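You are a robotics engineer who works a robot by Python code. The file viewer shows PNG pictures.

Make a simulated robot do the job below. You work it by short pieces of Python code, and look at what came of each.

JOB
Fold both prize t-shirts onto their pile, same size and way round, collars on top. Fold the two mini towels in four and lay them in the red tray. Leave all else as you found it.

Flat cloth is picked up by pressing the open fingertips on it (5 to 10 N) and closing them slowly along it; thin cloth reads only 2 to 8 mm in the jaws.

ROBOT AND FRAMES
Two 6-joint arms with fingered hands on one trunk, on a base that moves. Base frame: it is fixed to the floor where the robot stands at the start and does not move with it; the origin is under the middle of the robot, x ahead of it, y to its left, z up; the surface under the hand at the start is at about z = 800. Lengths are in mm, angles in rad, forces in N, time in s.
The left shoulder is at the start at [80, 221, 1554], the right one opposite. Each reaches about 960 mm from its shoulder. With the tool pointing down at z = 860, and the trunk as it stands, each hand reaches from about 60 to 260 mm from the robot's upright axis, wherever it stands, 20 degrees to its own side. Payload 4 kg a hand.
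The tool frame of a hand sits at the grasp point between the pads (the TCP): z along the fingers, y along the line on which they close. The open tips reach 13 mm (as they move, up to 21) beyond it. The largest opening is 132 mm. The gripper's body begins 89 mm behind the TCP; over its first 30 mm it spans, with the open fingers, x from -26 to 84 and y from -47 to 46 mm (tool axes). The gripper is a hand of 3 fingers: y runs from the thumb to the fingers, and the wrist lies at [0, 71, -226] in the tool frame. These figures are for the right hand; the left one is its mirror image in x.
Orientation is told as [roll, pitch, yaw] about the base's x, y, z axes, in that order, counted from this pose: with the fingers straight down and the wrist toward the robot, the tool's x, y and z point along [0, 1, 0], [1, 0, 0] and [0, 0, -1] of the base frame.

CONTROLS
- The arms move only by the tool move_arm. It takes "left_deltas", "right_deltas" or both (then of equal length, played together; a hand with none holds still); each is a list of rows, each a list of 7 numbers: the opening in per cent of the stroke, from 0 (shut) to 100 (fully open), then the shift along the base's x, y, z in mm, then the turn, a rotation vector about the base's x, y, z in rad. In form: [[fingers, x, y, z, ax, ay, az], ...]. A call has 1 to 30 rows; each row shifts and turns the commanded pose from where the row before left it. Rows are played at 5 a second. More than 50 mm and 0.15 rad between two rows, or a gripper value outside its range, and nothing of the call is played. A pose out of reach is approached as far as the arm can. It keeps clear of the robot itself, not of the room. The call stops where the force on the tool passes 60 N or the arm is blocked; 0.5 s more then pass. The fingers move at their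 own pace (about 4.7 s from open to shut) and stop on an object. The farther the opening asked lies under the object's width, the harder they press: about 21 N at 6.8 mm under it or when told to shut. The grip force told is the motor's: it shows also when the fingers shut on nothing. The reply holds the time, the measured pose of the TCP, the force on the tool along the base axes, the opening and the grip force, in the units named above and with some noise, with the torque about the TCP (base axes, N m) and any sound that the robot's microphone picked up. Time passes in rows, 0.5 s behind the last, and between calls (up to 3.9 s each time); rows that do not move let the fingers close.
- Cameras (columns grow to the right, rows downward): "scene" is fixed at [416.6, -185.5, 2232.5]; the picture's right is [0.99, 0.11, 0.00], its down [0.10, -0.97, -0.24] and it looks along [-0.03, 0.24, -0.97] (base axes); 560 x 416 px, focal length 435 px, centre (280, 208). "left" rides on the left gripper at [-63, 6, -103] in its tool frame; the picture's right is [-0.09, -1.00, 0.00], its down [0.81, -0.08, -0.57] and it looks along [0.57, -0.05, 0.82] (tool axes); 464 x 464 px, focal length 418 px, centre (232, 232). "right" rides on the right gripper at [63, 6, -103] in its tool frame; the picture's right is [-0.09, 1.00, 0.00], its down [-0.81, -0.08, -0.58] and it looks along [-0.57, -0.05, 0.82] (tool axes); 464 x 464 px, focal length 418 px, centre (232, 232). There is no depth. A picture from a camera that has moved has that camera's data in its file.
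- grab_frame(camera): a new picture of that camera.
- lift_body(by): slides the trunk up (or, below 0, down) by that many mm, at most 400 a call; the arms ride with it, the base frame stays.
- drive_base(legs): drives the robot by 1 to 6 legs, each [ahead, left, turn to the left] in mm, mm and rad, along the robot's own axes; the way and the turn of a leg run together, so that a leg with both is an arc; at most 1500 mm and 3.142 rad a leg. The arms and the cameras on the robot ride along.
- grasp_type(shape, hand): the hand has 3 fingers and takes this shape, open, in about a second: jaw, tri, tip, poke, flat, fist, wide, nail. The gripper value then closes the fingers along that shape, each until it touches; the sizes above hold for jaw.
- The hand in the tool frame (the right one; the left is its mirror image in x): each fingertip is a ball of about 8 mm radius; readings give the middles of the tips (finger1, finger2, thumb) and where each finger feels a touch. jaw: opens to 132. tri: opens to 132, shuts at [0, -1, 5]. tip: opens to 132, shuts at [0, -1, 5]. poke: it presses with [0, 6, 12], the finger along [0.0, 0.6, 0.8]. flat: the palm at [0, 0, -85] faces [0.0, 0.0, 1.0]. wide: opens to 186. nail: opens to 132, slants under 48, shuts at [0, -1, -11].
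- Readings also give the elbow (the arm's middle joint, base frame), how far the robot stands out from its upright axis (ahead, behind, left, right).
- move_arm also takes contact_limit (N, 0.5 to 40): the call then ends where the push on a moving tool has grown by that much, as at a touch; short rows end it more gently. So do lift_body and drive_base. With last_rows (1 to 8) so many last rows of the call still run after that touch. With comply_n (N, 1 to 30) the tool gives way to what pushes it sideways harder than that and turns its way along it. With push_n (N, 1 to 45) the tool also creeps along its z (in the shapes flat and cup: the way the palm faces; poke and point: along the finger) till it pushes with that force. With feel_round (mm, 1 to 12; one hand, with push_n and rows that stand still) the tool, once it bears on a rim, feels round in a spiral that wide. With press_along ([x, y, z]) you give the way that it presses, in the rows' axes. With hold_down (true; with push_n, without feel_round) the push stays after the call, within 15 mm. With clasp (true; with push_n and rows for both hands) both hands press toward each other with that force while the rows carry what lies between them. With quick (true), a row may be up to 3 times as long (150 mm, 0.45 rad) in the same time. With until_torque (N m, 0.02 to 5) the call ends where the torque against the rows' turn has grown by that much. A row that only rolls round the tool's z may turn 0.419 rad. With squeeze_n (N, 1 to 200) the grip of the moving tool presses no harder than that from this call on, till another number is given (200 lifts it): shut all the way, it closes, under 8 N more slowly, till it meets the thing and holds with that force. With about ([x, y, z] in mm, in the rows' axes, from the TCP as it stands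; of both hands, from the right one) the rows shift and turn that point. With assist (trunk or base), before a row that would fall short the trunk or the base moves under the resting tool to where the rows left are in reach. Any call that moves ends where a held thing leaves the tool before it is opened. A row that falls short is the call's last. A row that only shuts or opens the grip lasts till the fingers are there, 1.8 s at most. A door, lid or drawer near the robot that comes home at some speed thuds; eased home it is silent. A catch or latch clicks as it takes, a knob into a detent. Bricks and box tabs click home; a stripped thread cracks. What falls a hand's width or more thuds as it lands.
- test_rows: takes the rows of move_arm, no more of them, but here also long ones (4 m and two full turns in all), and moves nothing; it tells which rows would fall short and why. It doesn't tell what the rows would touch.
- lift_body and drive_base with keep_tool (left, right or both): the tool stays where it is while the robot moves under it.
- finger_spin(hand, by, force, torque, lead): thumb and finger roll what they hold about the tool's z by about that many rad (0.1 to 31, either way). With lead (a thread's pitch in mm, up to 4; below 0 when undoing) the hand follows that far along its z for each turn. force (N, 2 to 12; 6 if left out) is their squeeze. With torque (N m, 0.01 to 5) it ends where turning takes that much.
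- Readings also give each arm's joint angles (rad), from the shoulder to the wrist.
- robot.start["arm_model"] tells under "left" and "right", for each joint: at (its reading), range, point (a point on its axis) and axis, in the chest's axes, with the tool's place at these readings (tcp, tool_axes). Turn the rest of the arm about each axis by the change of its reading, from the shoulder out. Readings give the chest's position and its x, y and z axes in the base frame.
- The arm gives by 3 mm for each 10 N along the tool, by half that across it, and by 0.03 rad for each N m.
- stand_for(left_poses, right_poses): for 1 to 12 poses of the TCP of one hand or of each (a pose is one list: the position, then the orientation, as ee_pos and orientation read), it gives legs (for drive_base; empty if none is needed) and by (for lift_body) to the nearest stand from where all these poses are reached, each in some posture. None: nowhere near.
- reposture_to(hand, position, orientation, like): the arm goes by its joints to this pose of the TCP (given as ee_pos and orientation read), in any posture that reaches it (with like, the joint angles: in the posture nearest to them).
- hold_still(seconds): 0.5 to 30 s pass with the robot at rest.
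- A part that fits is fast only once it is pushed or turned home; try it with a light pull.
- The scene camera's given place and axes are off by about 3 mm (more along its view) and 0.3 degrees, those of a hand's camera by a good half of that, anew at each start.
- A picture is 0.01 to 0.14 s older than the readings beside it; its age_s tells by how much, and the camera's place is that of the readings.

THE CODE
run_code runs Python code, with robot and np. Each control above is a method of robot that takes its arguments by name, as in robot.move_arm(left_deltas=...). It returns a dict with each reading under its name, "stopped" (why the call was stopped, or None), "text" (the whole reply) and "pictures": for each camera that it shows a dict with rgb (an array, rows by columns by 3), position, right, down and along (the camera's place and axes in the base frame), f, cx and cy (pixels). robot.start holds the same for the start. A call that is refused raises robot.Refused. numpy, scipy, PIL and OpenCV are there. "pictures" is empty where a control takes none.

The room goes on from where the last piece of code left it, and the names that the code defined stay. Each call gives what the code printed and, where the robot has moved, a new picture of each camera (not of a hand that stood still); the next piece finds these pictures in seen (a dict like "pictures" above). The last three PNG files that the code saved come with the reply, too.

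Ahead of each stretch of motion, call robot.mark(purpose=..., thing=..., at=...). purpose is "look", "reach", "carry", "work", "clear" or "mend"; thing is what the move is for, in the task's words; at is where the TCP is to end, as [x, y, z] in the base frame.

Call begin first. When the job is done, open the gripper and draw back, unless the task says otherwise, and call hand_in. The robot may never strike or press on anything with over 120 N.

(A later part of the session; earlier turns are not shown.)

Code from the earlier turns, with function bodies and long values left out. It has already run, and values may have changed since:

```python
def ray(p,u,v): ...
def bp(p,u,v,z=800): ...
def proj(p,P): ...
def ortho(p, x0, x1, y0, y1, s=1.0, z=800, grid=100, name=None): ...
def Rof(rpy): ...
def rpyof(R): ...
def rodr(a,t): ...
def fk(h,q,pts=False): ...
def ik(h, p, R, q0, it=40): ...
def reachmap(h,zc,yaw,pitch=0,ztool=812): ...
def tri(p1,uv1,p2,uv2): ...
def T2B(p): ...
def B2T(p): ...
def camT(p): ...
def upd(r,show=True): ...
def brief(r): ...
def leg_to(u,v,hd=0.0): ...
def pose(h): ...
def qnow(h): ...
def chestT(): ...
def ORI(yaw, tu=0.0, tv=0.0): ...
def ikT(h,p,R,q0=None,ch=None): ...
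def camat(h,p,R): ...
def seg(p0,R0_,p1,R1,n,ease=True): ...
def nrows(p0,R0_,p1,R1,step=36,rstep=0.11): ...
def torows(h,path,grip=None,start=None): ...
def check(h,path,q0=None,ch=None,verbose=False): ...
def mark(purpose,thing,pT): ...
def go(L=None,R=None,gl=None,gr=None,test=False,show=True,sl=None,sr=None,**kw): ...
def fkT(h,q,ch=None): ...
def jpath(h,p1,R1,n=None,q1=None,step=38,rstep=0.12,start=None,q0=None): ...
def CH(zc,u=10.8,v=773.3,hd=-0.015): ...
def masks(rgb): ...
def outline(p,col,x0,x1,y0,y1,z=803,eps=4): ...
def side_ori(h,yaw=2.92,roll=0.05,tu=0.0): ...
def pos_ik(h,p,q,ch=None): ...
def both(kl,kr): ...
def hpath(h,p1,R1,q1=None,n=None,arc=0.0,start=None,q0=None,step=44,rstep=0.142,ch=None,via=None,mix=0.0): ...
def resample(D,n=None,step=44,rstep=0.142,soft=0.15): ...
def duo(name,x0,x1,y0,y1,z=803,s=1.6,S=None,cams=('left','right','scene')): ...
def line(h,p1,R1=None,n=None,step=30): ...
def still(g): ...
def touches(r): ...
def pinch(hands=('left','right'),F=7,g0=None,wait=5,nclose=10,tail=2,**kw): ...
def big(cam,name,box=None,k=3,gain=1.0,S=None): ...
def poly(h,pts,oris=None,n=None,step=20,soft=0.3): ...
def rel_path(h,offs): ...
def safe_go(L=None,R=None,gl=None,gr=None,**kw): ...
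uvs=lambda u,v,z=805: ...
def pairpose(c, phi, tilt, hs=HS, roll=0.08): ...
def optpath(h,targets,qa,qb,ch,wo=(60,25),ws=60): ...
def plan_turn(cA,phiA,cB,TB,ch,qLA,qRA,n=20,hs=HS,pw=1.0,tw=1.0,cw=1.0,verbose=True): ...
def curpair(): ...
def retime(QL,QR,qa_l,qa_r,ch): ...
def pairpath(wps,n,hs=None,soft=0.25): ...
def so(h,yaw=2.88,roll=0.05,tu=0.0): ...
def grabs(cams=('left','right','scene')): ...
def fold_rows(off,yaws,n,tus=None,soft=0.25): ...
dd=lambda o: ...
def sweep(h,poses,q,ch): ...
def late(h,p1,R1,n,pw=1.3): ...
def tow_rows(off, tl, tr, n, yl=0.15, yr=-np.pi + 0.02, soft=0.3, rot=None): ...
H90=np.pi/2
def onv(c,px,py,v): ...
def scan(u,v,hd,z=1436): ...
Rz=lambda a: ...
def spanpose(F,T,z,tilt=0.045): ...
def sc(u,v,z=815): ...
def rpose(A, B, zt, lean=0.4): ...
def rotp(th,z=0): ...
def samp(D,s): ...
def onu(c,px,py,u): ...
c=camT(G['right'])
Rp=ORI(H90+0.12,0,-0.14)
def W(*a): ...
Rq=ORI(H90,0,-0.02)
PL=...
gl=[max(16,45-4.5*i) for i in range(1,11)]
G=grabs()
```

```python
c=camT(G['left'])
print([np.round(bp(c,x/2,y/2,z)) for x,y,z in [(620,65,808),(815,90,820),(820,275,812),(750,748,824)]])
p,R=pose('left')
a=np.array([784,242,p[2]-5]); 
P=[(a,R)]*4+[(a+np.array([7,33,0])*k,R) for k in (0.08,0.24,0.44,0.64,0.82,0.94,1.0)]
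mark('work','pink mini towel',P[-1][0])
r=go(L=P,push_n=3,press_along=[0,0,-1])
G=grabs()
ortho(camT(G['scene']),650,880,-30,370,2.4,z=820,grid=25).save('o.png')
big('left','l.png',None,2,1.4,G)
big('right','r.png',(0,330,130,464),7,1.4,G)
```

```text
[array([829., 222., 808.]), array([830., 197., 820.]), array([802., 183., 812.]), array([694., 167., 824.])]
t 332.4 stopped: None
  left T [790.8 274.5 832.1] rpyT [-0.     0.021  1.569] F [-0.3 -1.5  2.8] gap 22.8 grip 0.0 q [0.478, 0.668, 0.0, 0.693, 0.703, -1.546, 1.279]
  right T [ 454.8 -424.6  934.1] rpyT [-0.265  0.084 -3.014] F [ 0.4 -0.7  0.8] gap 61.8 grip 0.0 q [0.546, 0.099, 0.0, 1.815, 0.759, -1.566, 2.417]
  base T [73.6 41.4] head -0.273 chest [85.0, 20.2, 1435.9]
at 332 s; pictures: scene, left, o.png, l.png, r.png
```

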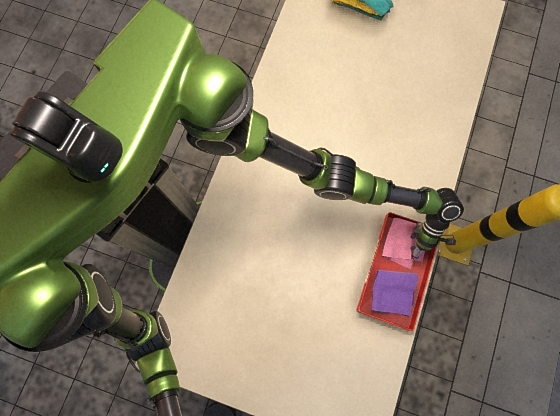

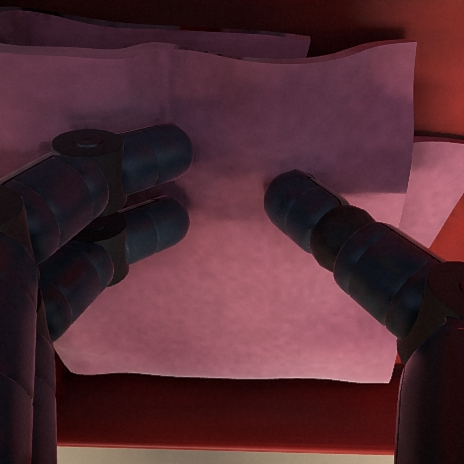

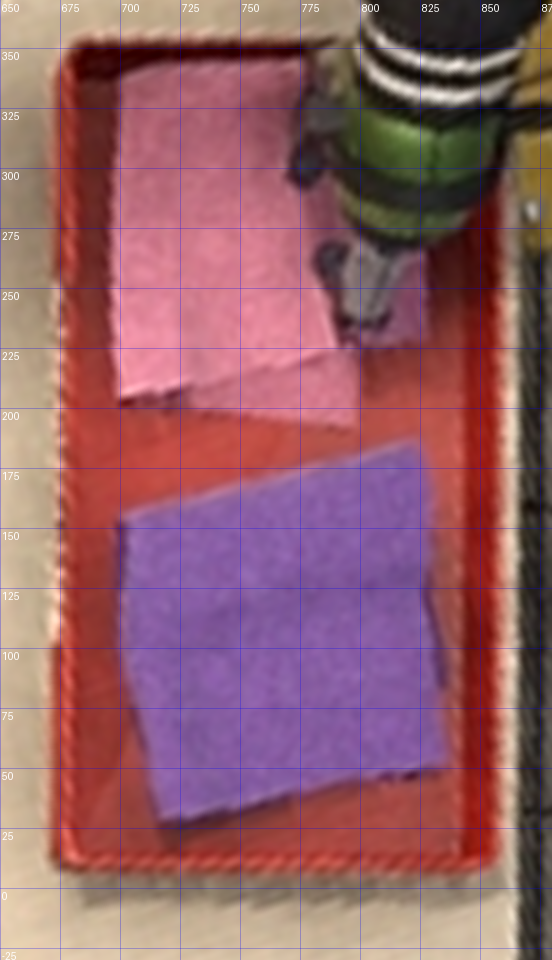

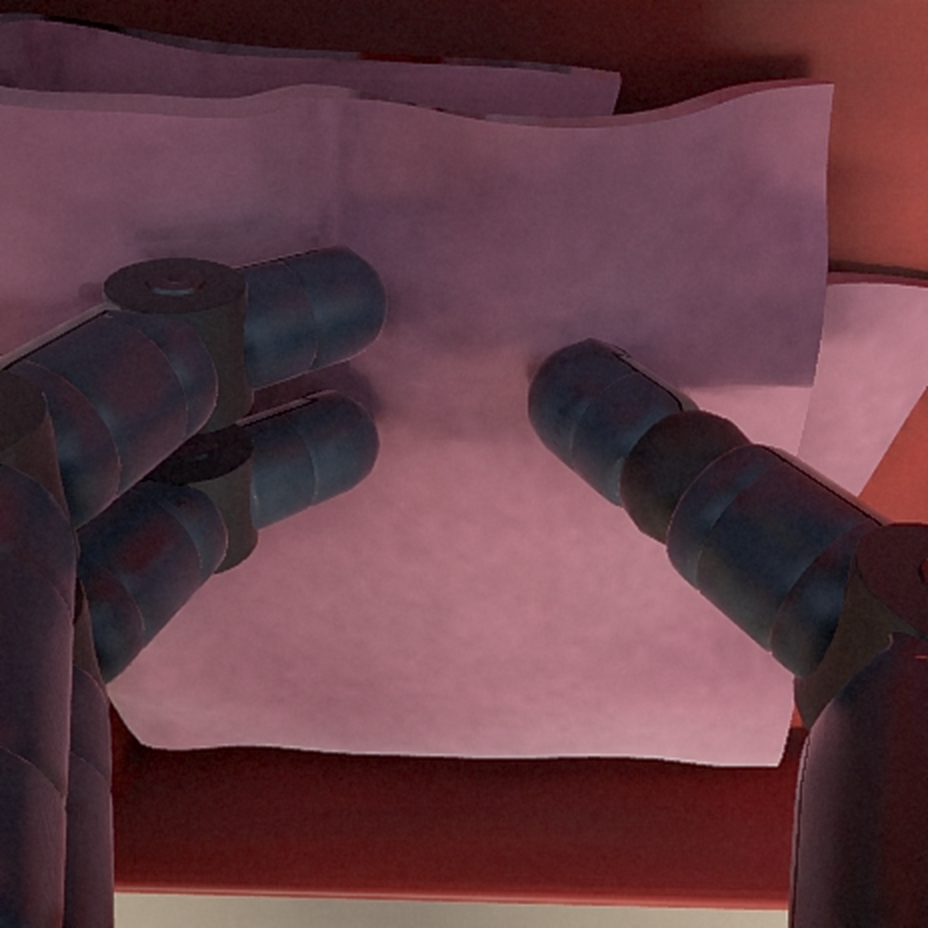

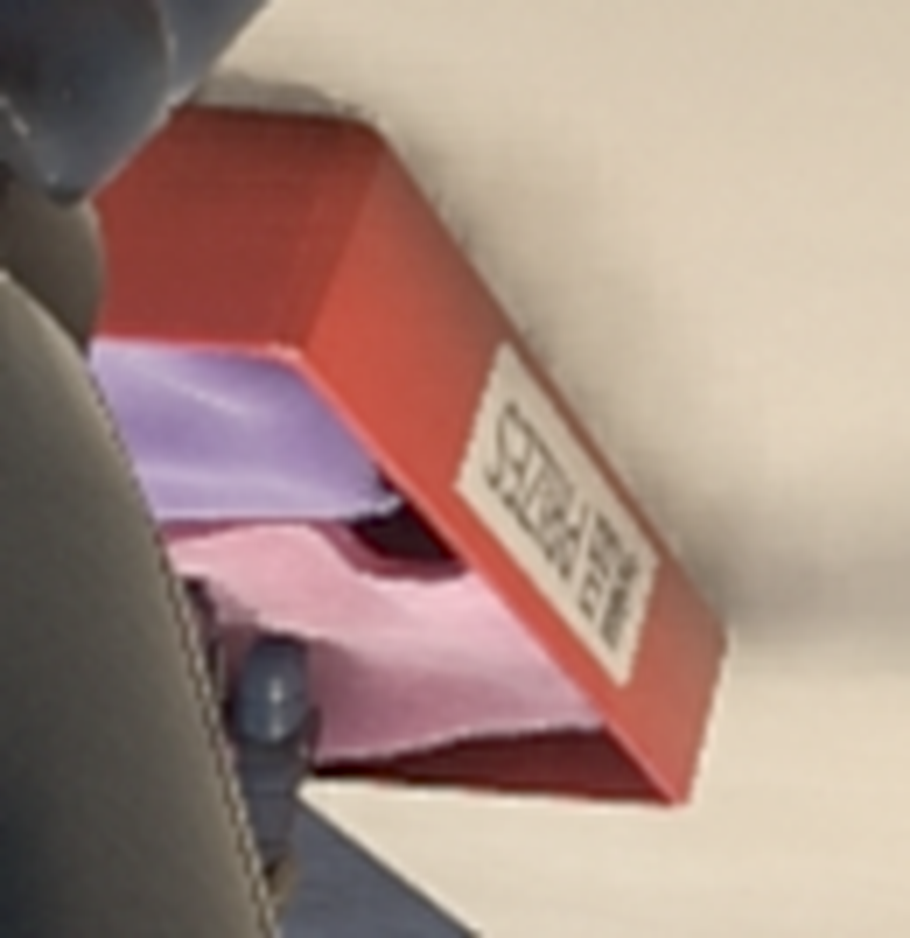

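```python
p,R=pose('left')
mark('clear','pink mini towel',(788,262,925))
P=[(p+np.array(d,float),R) for d in [(0,0,4),(0,0,12),(0,-1,26),(0,-3,44),(-1,-6,63),(-2,-9,80),(-3,-12,92)]]
r=safe_go(L=P,gl=[16,16,16,20,25,30,35])
G=grabs()
ortho(camT(G['scene']),650,880,-30,370,2.4,z=820,grid=25).save('o.png')
big('left','l.png',None,2,1.4,G)
big('right','r.png',(0,330,130,464),7,1.4,G)
```

```text
left (np.True_, np.float64(0.234), np.float64(0.09))
t 334.4 stopped: None
  left T [787.5 263.2 922.9] rpyT [-0.     0.021  1.569] F [-0.3  0.4 -0.2] gap 46.0 grip 0.0 q [0.461, 0.586, 0.0, 1.107, 0.726, -1.784, 1.51]
  right T [ 455.  -424.4  934.1] rpyT [-0.265  0.084 -3.014] F [ 0.6 -0.8  1. ] gap 61.8 grip 0.0 q [0.546, 0.099, 0.0, 1.815, 0.759, -1.567, 2.417]
  base T [73.6 41.4] head -0.273 chest [85.4, 20.5, 1435.9]
at 334 s; pictures: scene, left, o.png, l.png, r.png
```

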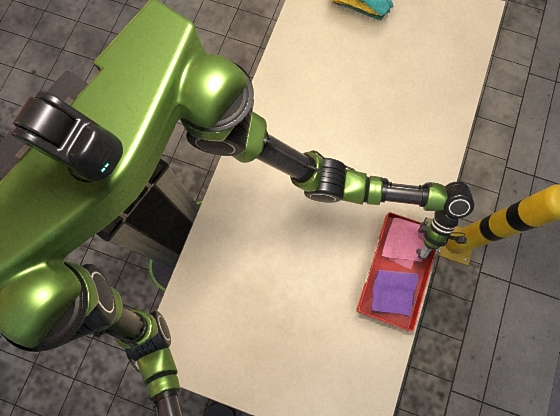

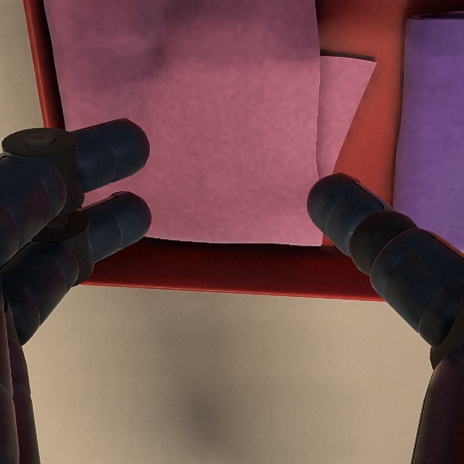

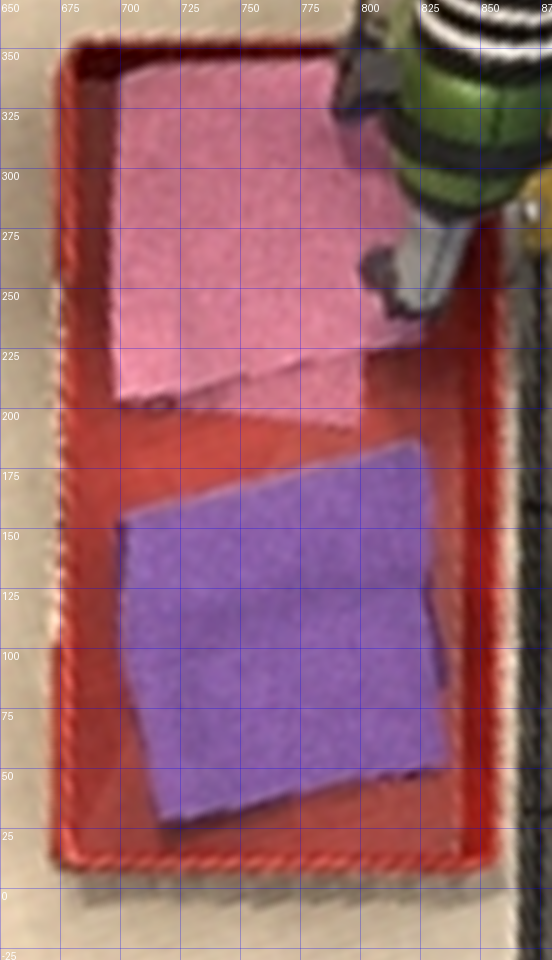

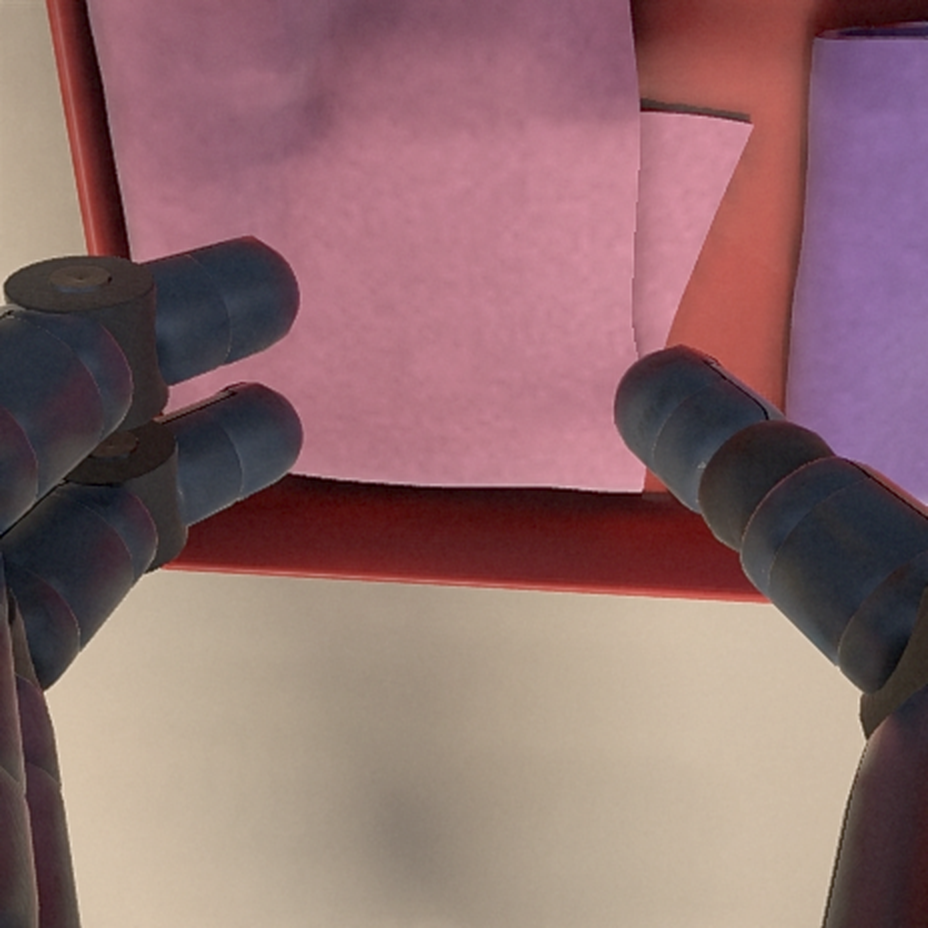

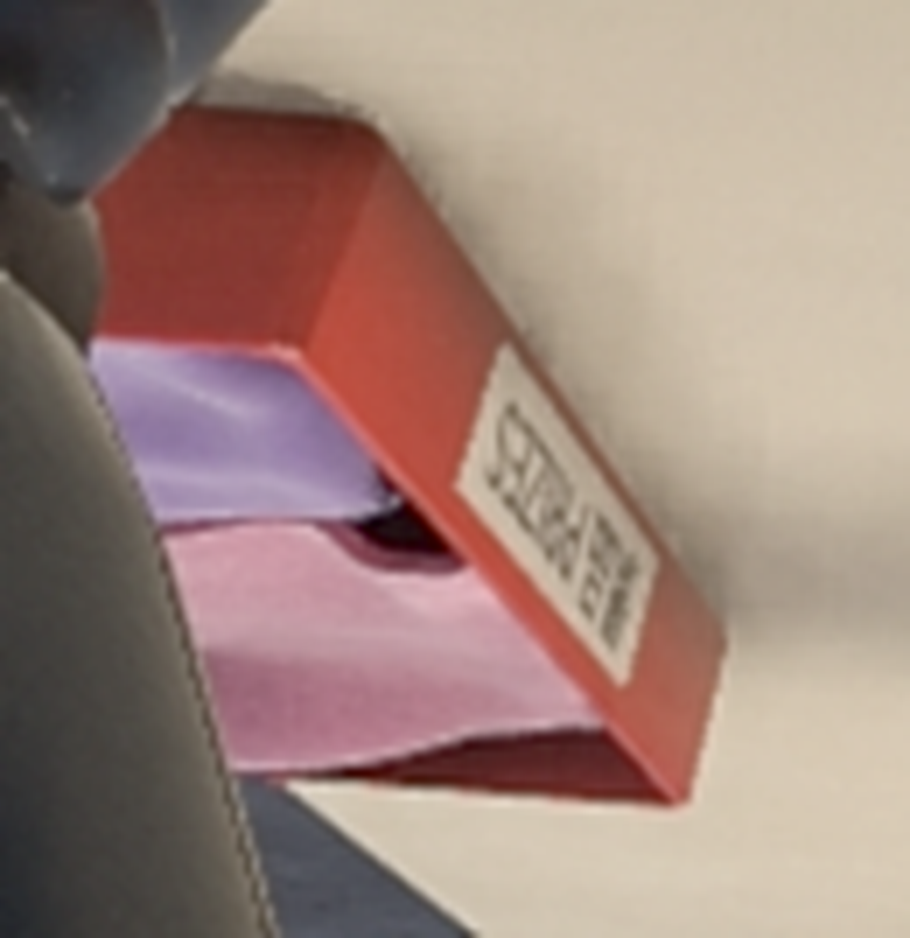

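```python
c=camT(G['right'])
for x,y in [(240,770),(330,768),(400,758),(480,735),(590,724),(300,782),(680,802)]:
    print((x,y),[np.round(onv(c,x/7,330+y/7,v)) for v in (315,325,344)])
print('purple',[np.round(onv(c,x/7,330+y/7,v)) for x,y,v in [(200,522,150),(300,518,145),(390,505,140)]])
cl=camT(G['left'])
print([np.round(bp(cl,x/2,y/2,z)) for x,y,z in [(752,123,810),(88,0,832),(130,255,830),(50,0,843),(88,250,843),(645,490,824),(815,38,826)]])
```

```text
(240, 770) [array([785., 315., 852.]), array([789., 325., 850.]), array([796., 344., 846.])]
(330, 768) [array([762., 315., 850.]), array([766., 325., 848.]), array([773., 344., 844.])]
(400, 758) [array([745., 315., 846.]), array([749., 325., 844.]), array([756., 344., 840.])]
(480, 735) [array([727., 315., 839.]), array([730., 325., 837.]), array([736., 344., 833.])]
(590, 724) [array([700., 315., 835.]), array([703., 325., 833.]), array([708., 344., 829.])]
(300, 782) [array([769., 315., 853.]), array([772., 325., 851.]), array([780., 344., 848.])]
(680, 802) [array([672., 315., 851.]), array([675., 325., 849.]), array([680., 344., 846.])]
purple [array([744., 150., 837.]), array([721., 145., 836.]), array([701., 140., 834.])]
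[array([808., 191., 810.]), array([823., 341., 832.]), array([769., 340., 830.]), array([824., 344., 843.]), array([775., 345., 843.]), array([705., 198., 824.]), array([830., 189., 826.])]
at 334 s; pictures: none, as the robot has not moved
```

```python
RF=ORI(H90+0.35,0.12)
pf=np.array([520,250,975.])
PL=hpath('left',pf,RF,n=10,arc=10)
mark('clear','mini towels',pf)
r=safe_go(L=PL,gl=[min(70,35+4.5*i) for i in range(1,11)])
G=grabs()
ortho(camT(G['scene']),650,880,-30,370,2.4,z=820,grid=25).save('o.png')
big('scene','s.png',None,2,1.0,G)
big('scene','p.png',(310,0,420,45),8,1.0,G)
```

```text
left (np.True_, np.float64(0.122), np.float64(0.16))
t 337.7 stopped: None
  left T [520.2 249.8 974.7] rpyT [-0.112  0.044  1.916] F [-0.6 -0.1 -0.6] gap 93.0 grip 0.0 q [0.6, -0.223, 0.0, 2.306, 0.777, -1.847, 1.864]
  right T [ 454.8 -424.8  933.9] rpyT [-0.265  0.084 -3.014] F [ 0.3 -0.9  1. ] gap 61.8 grip 0.1 q [0.545, 0.103, 0.0, 1.81, 0.759, -1.566, 2.417]
  base T [73.6 41.4] head -0.273 chest [83.7, 20.6, 1435.9]
at 338 s; pictures: scene, left, o.png, s.png, p.png
```

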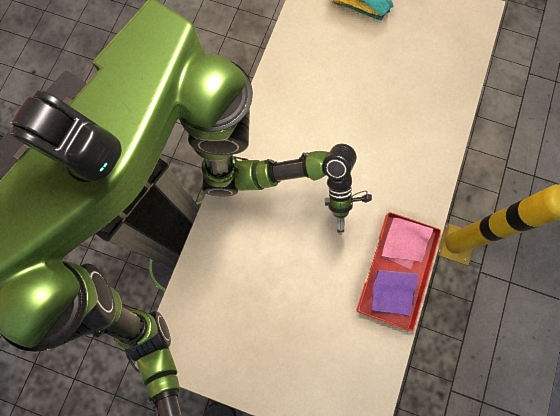

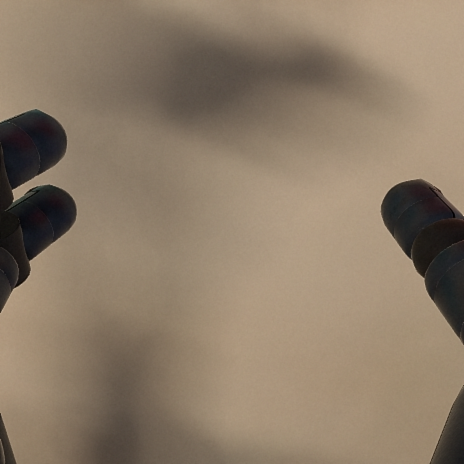

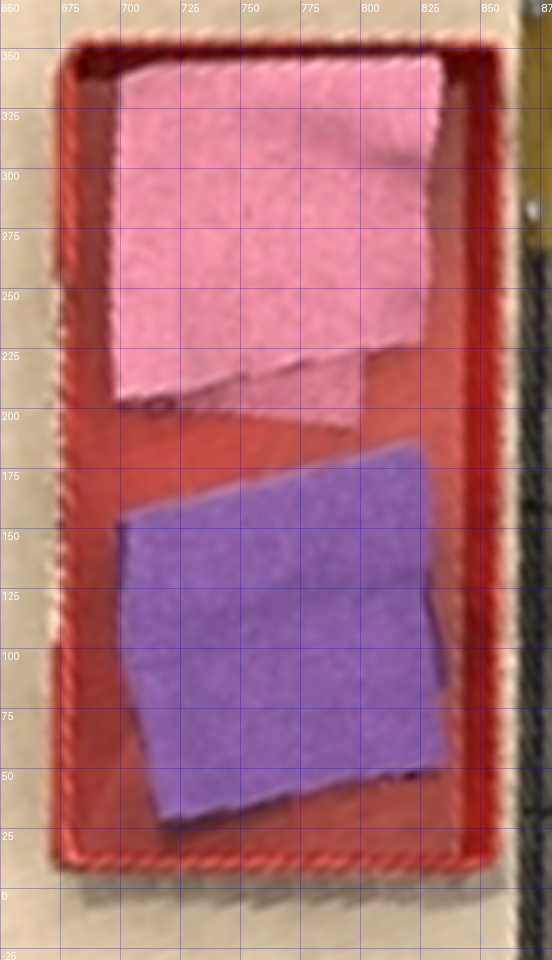

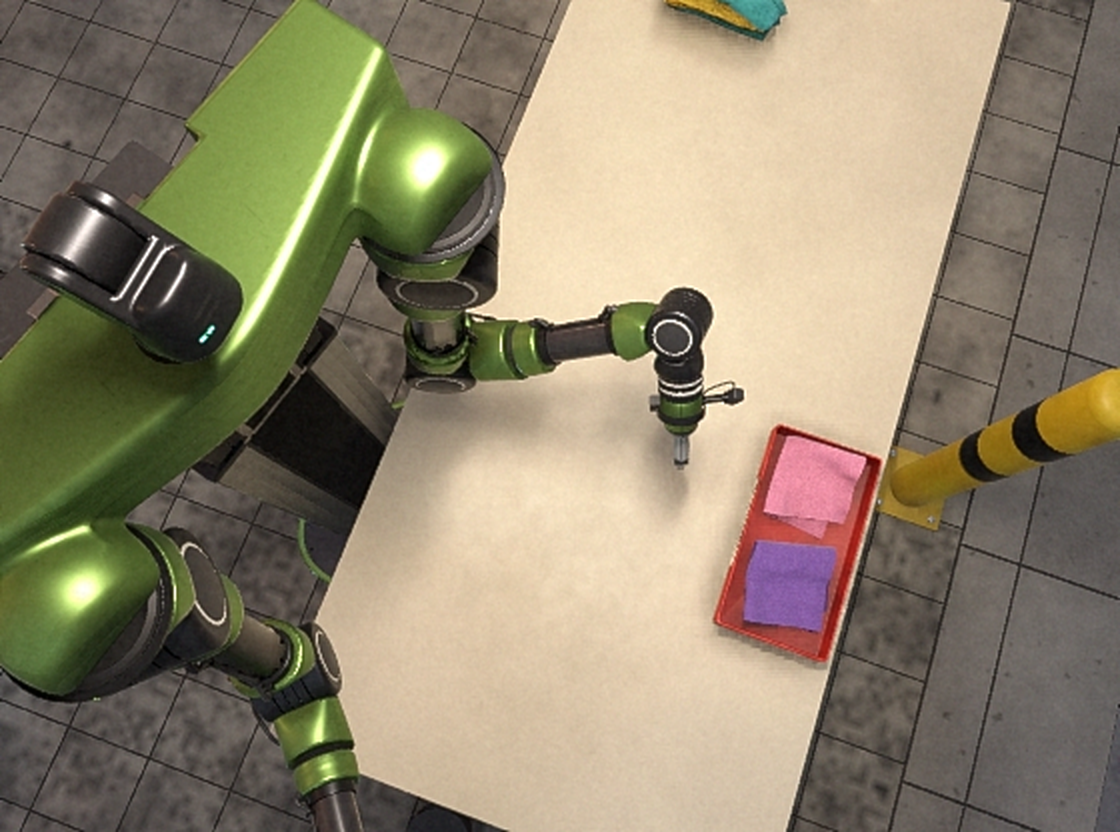

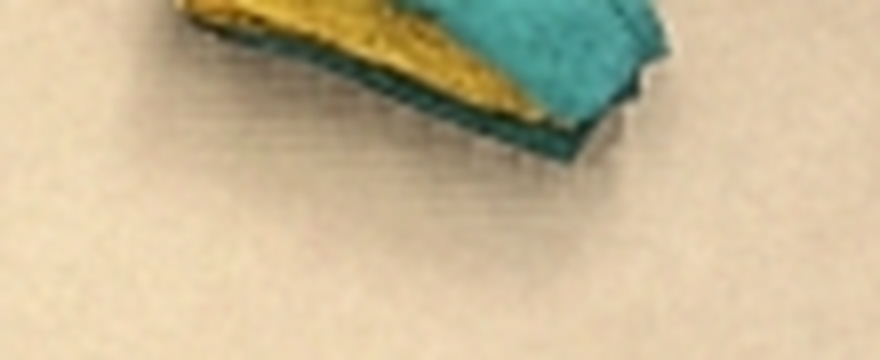

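Request:
hand_in()

```text
Handed in.
```

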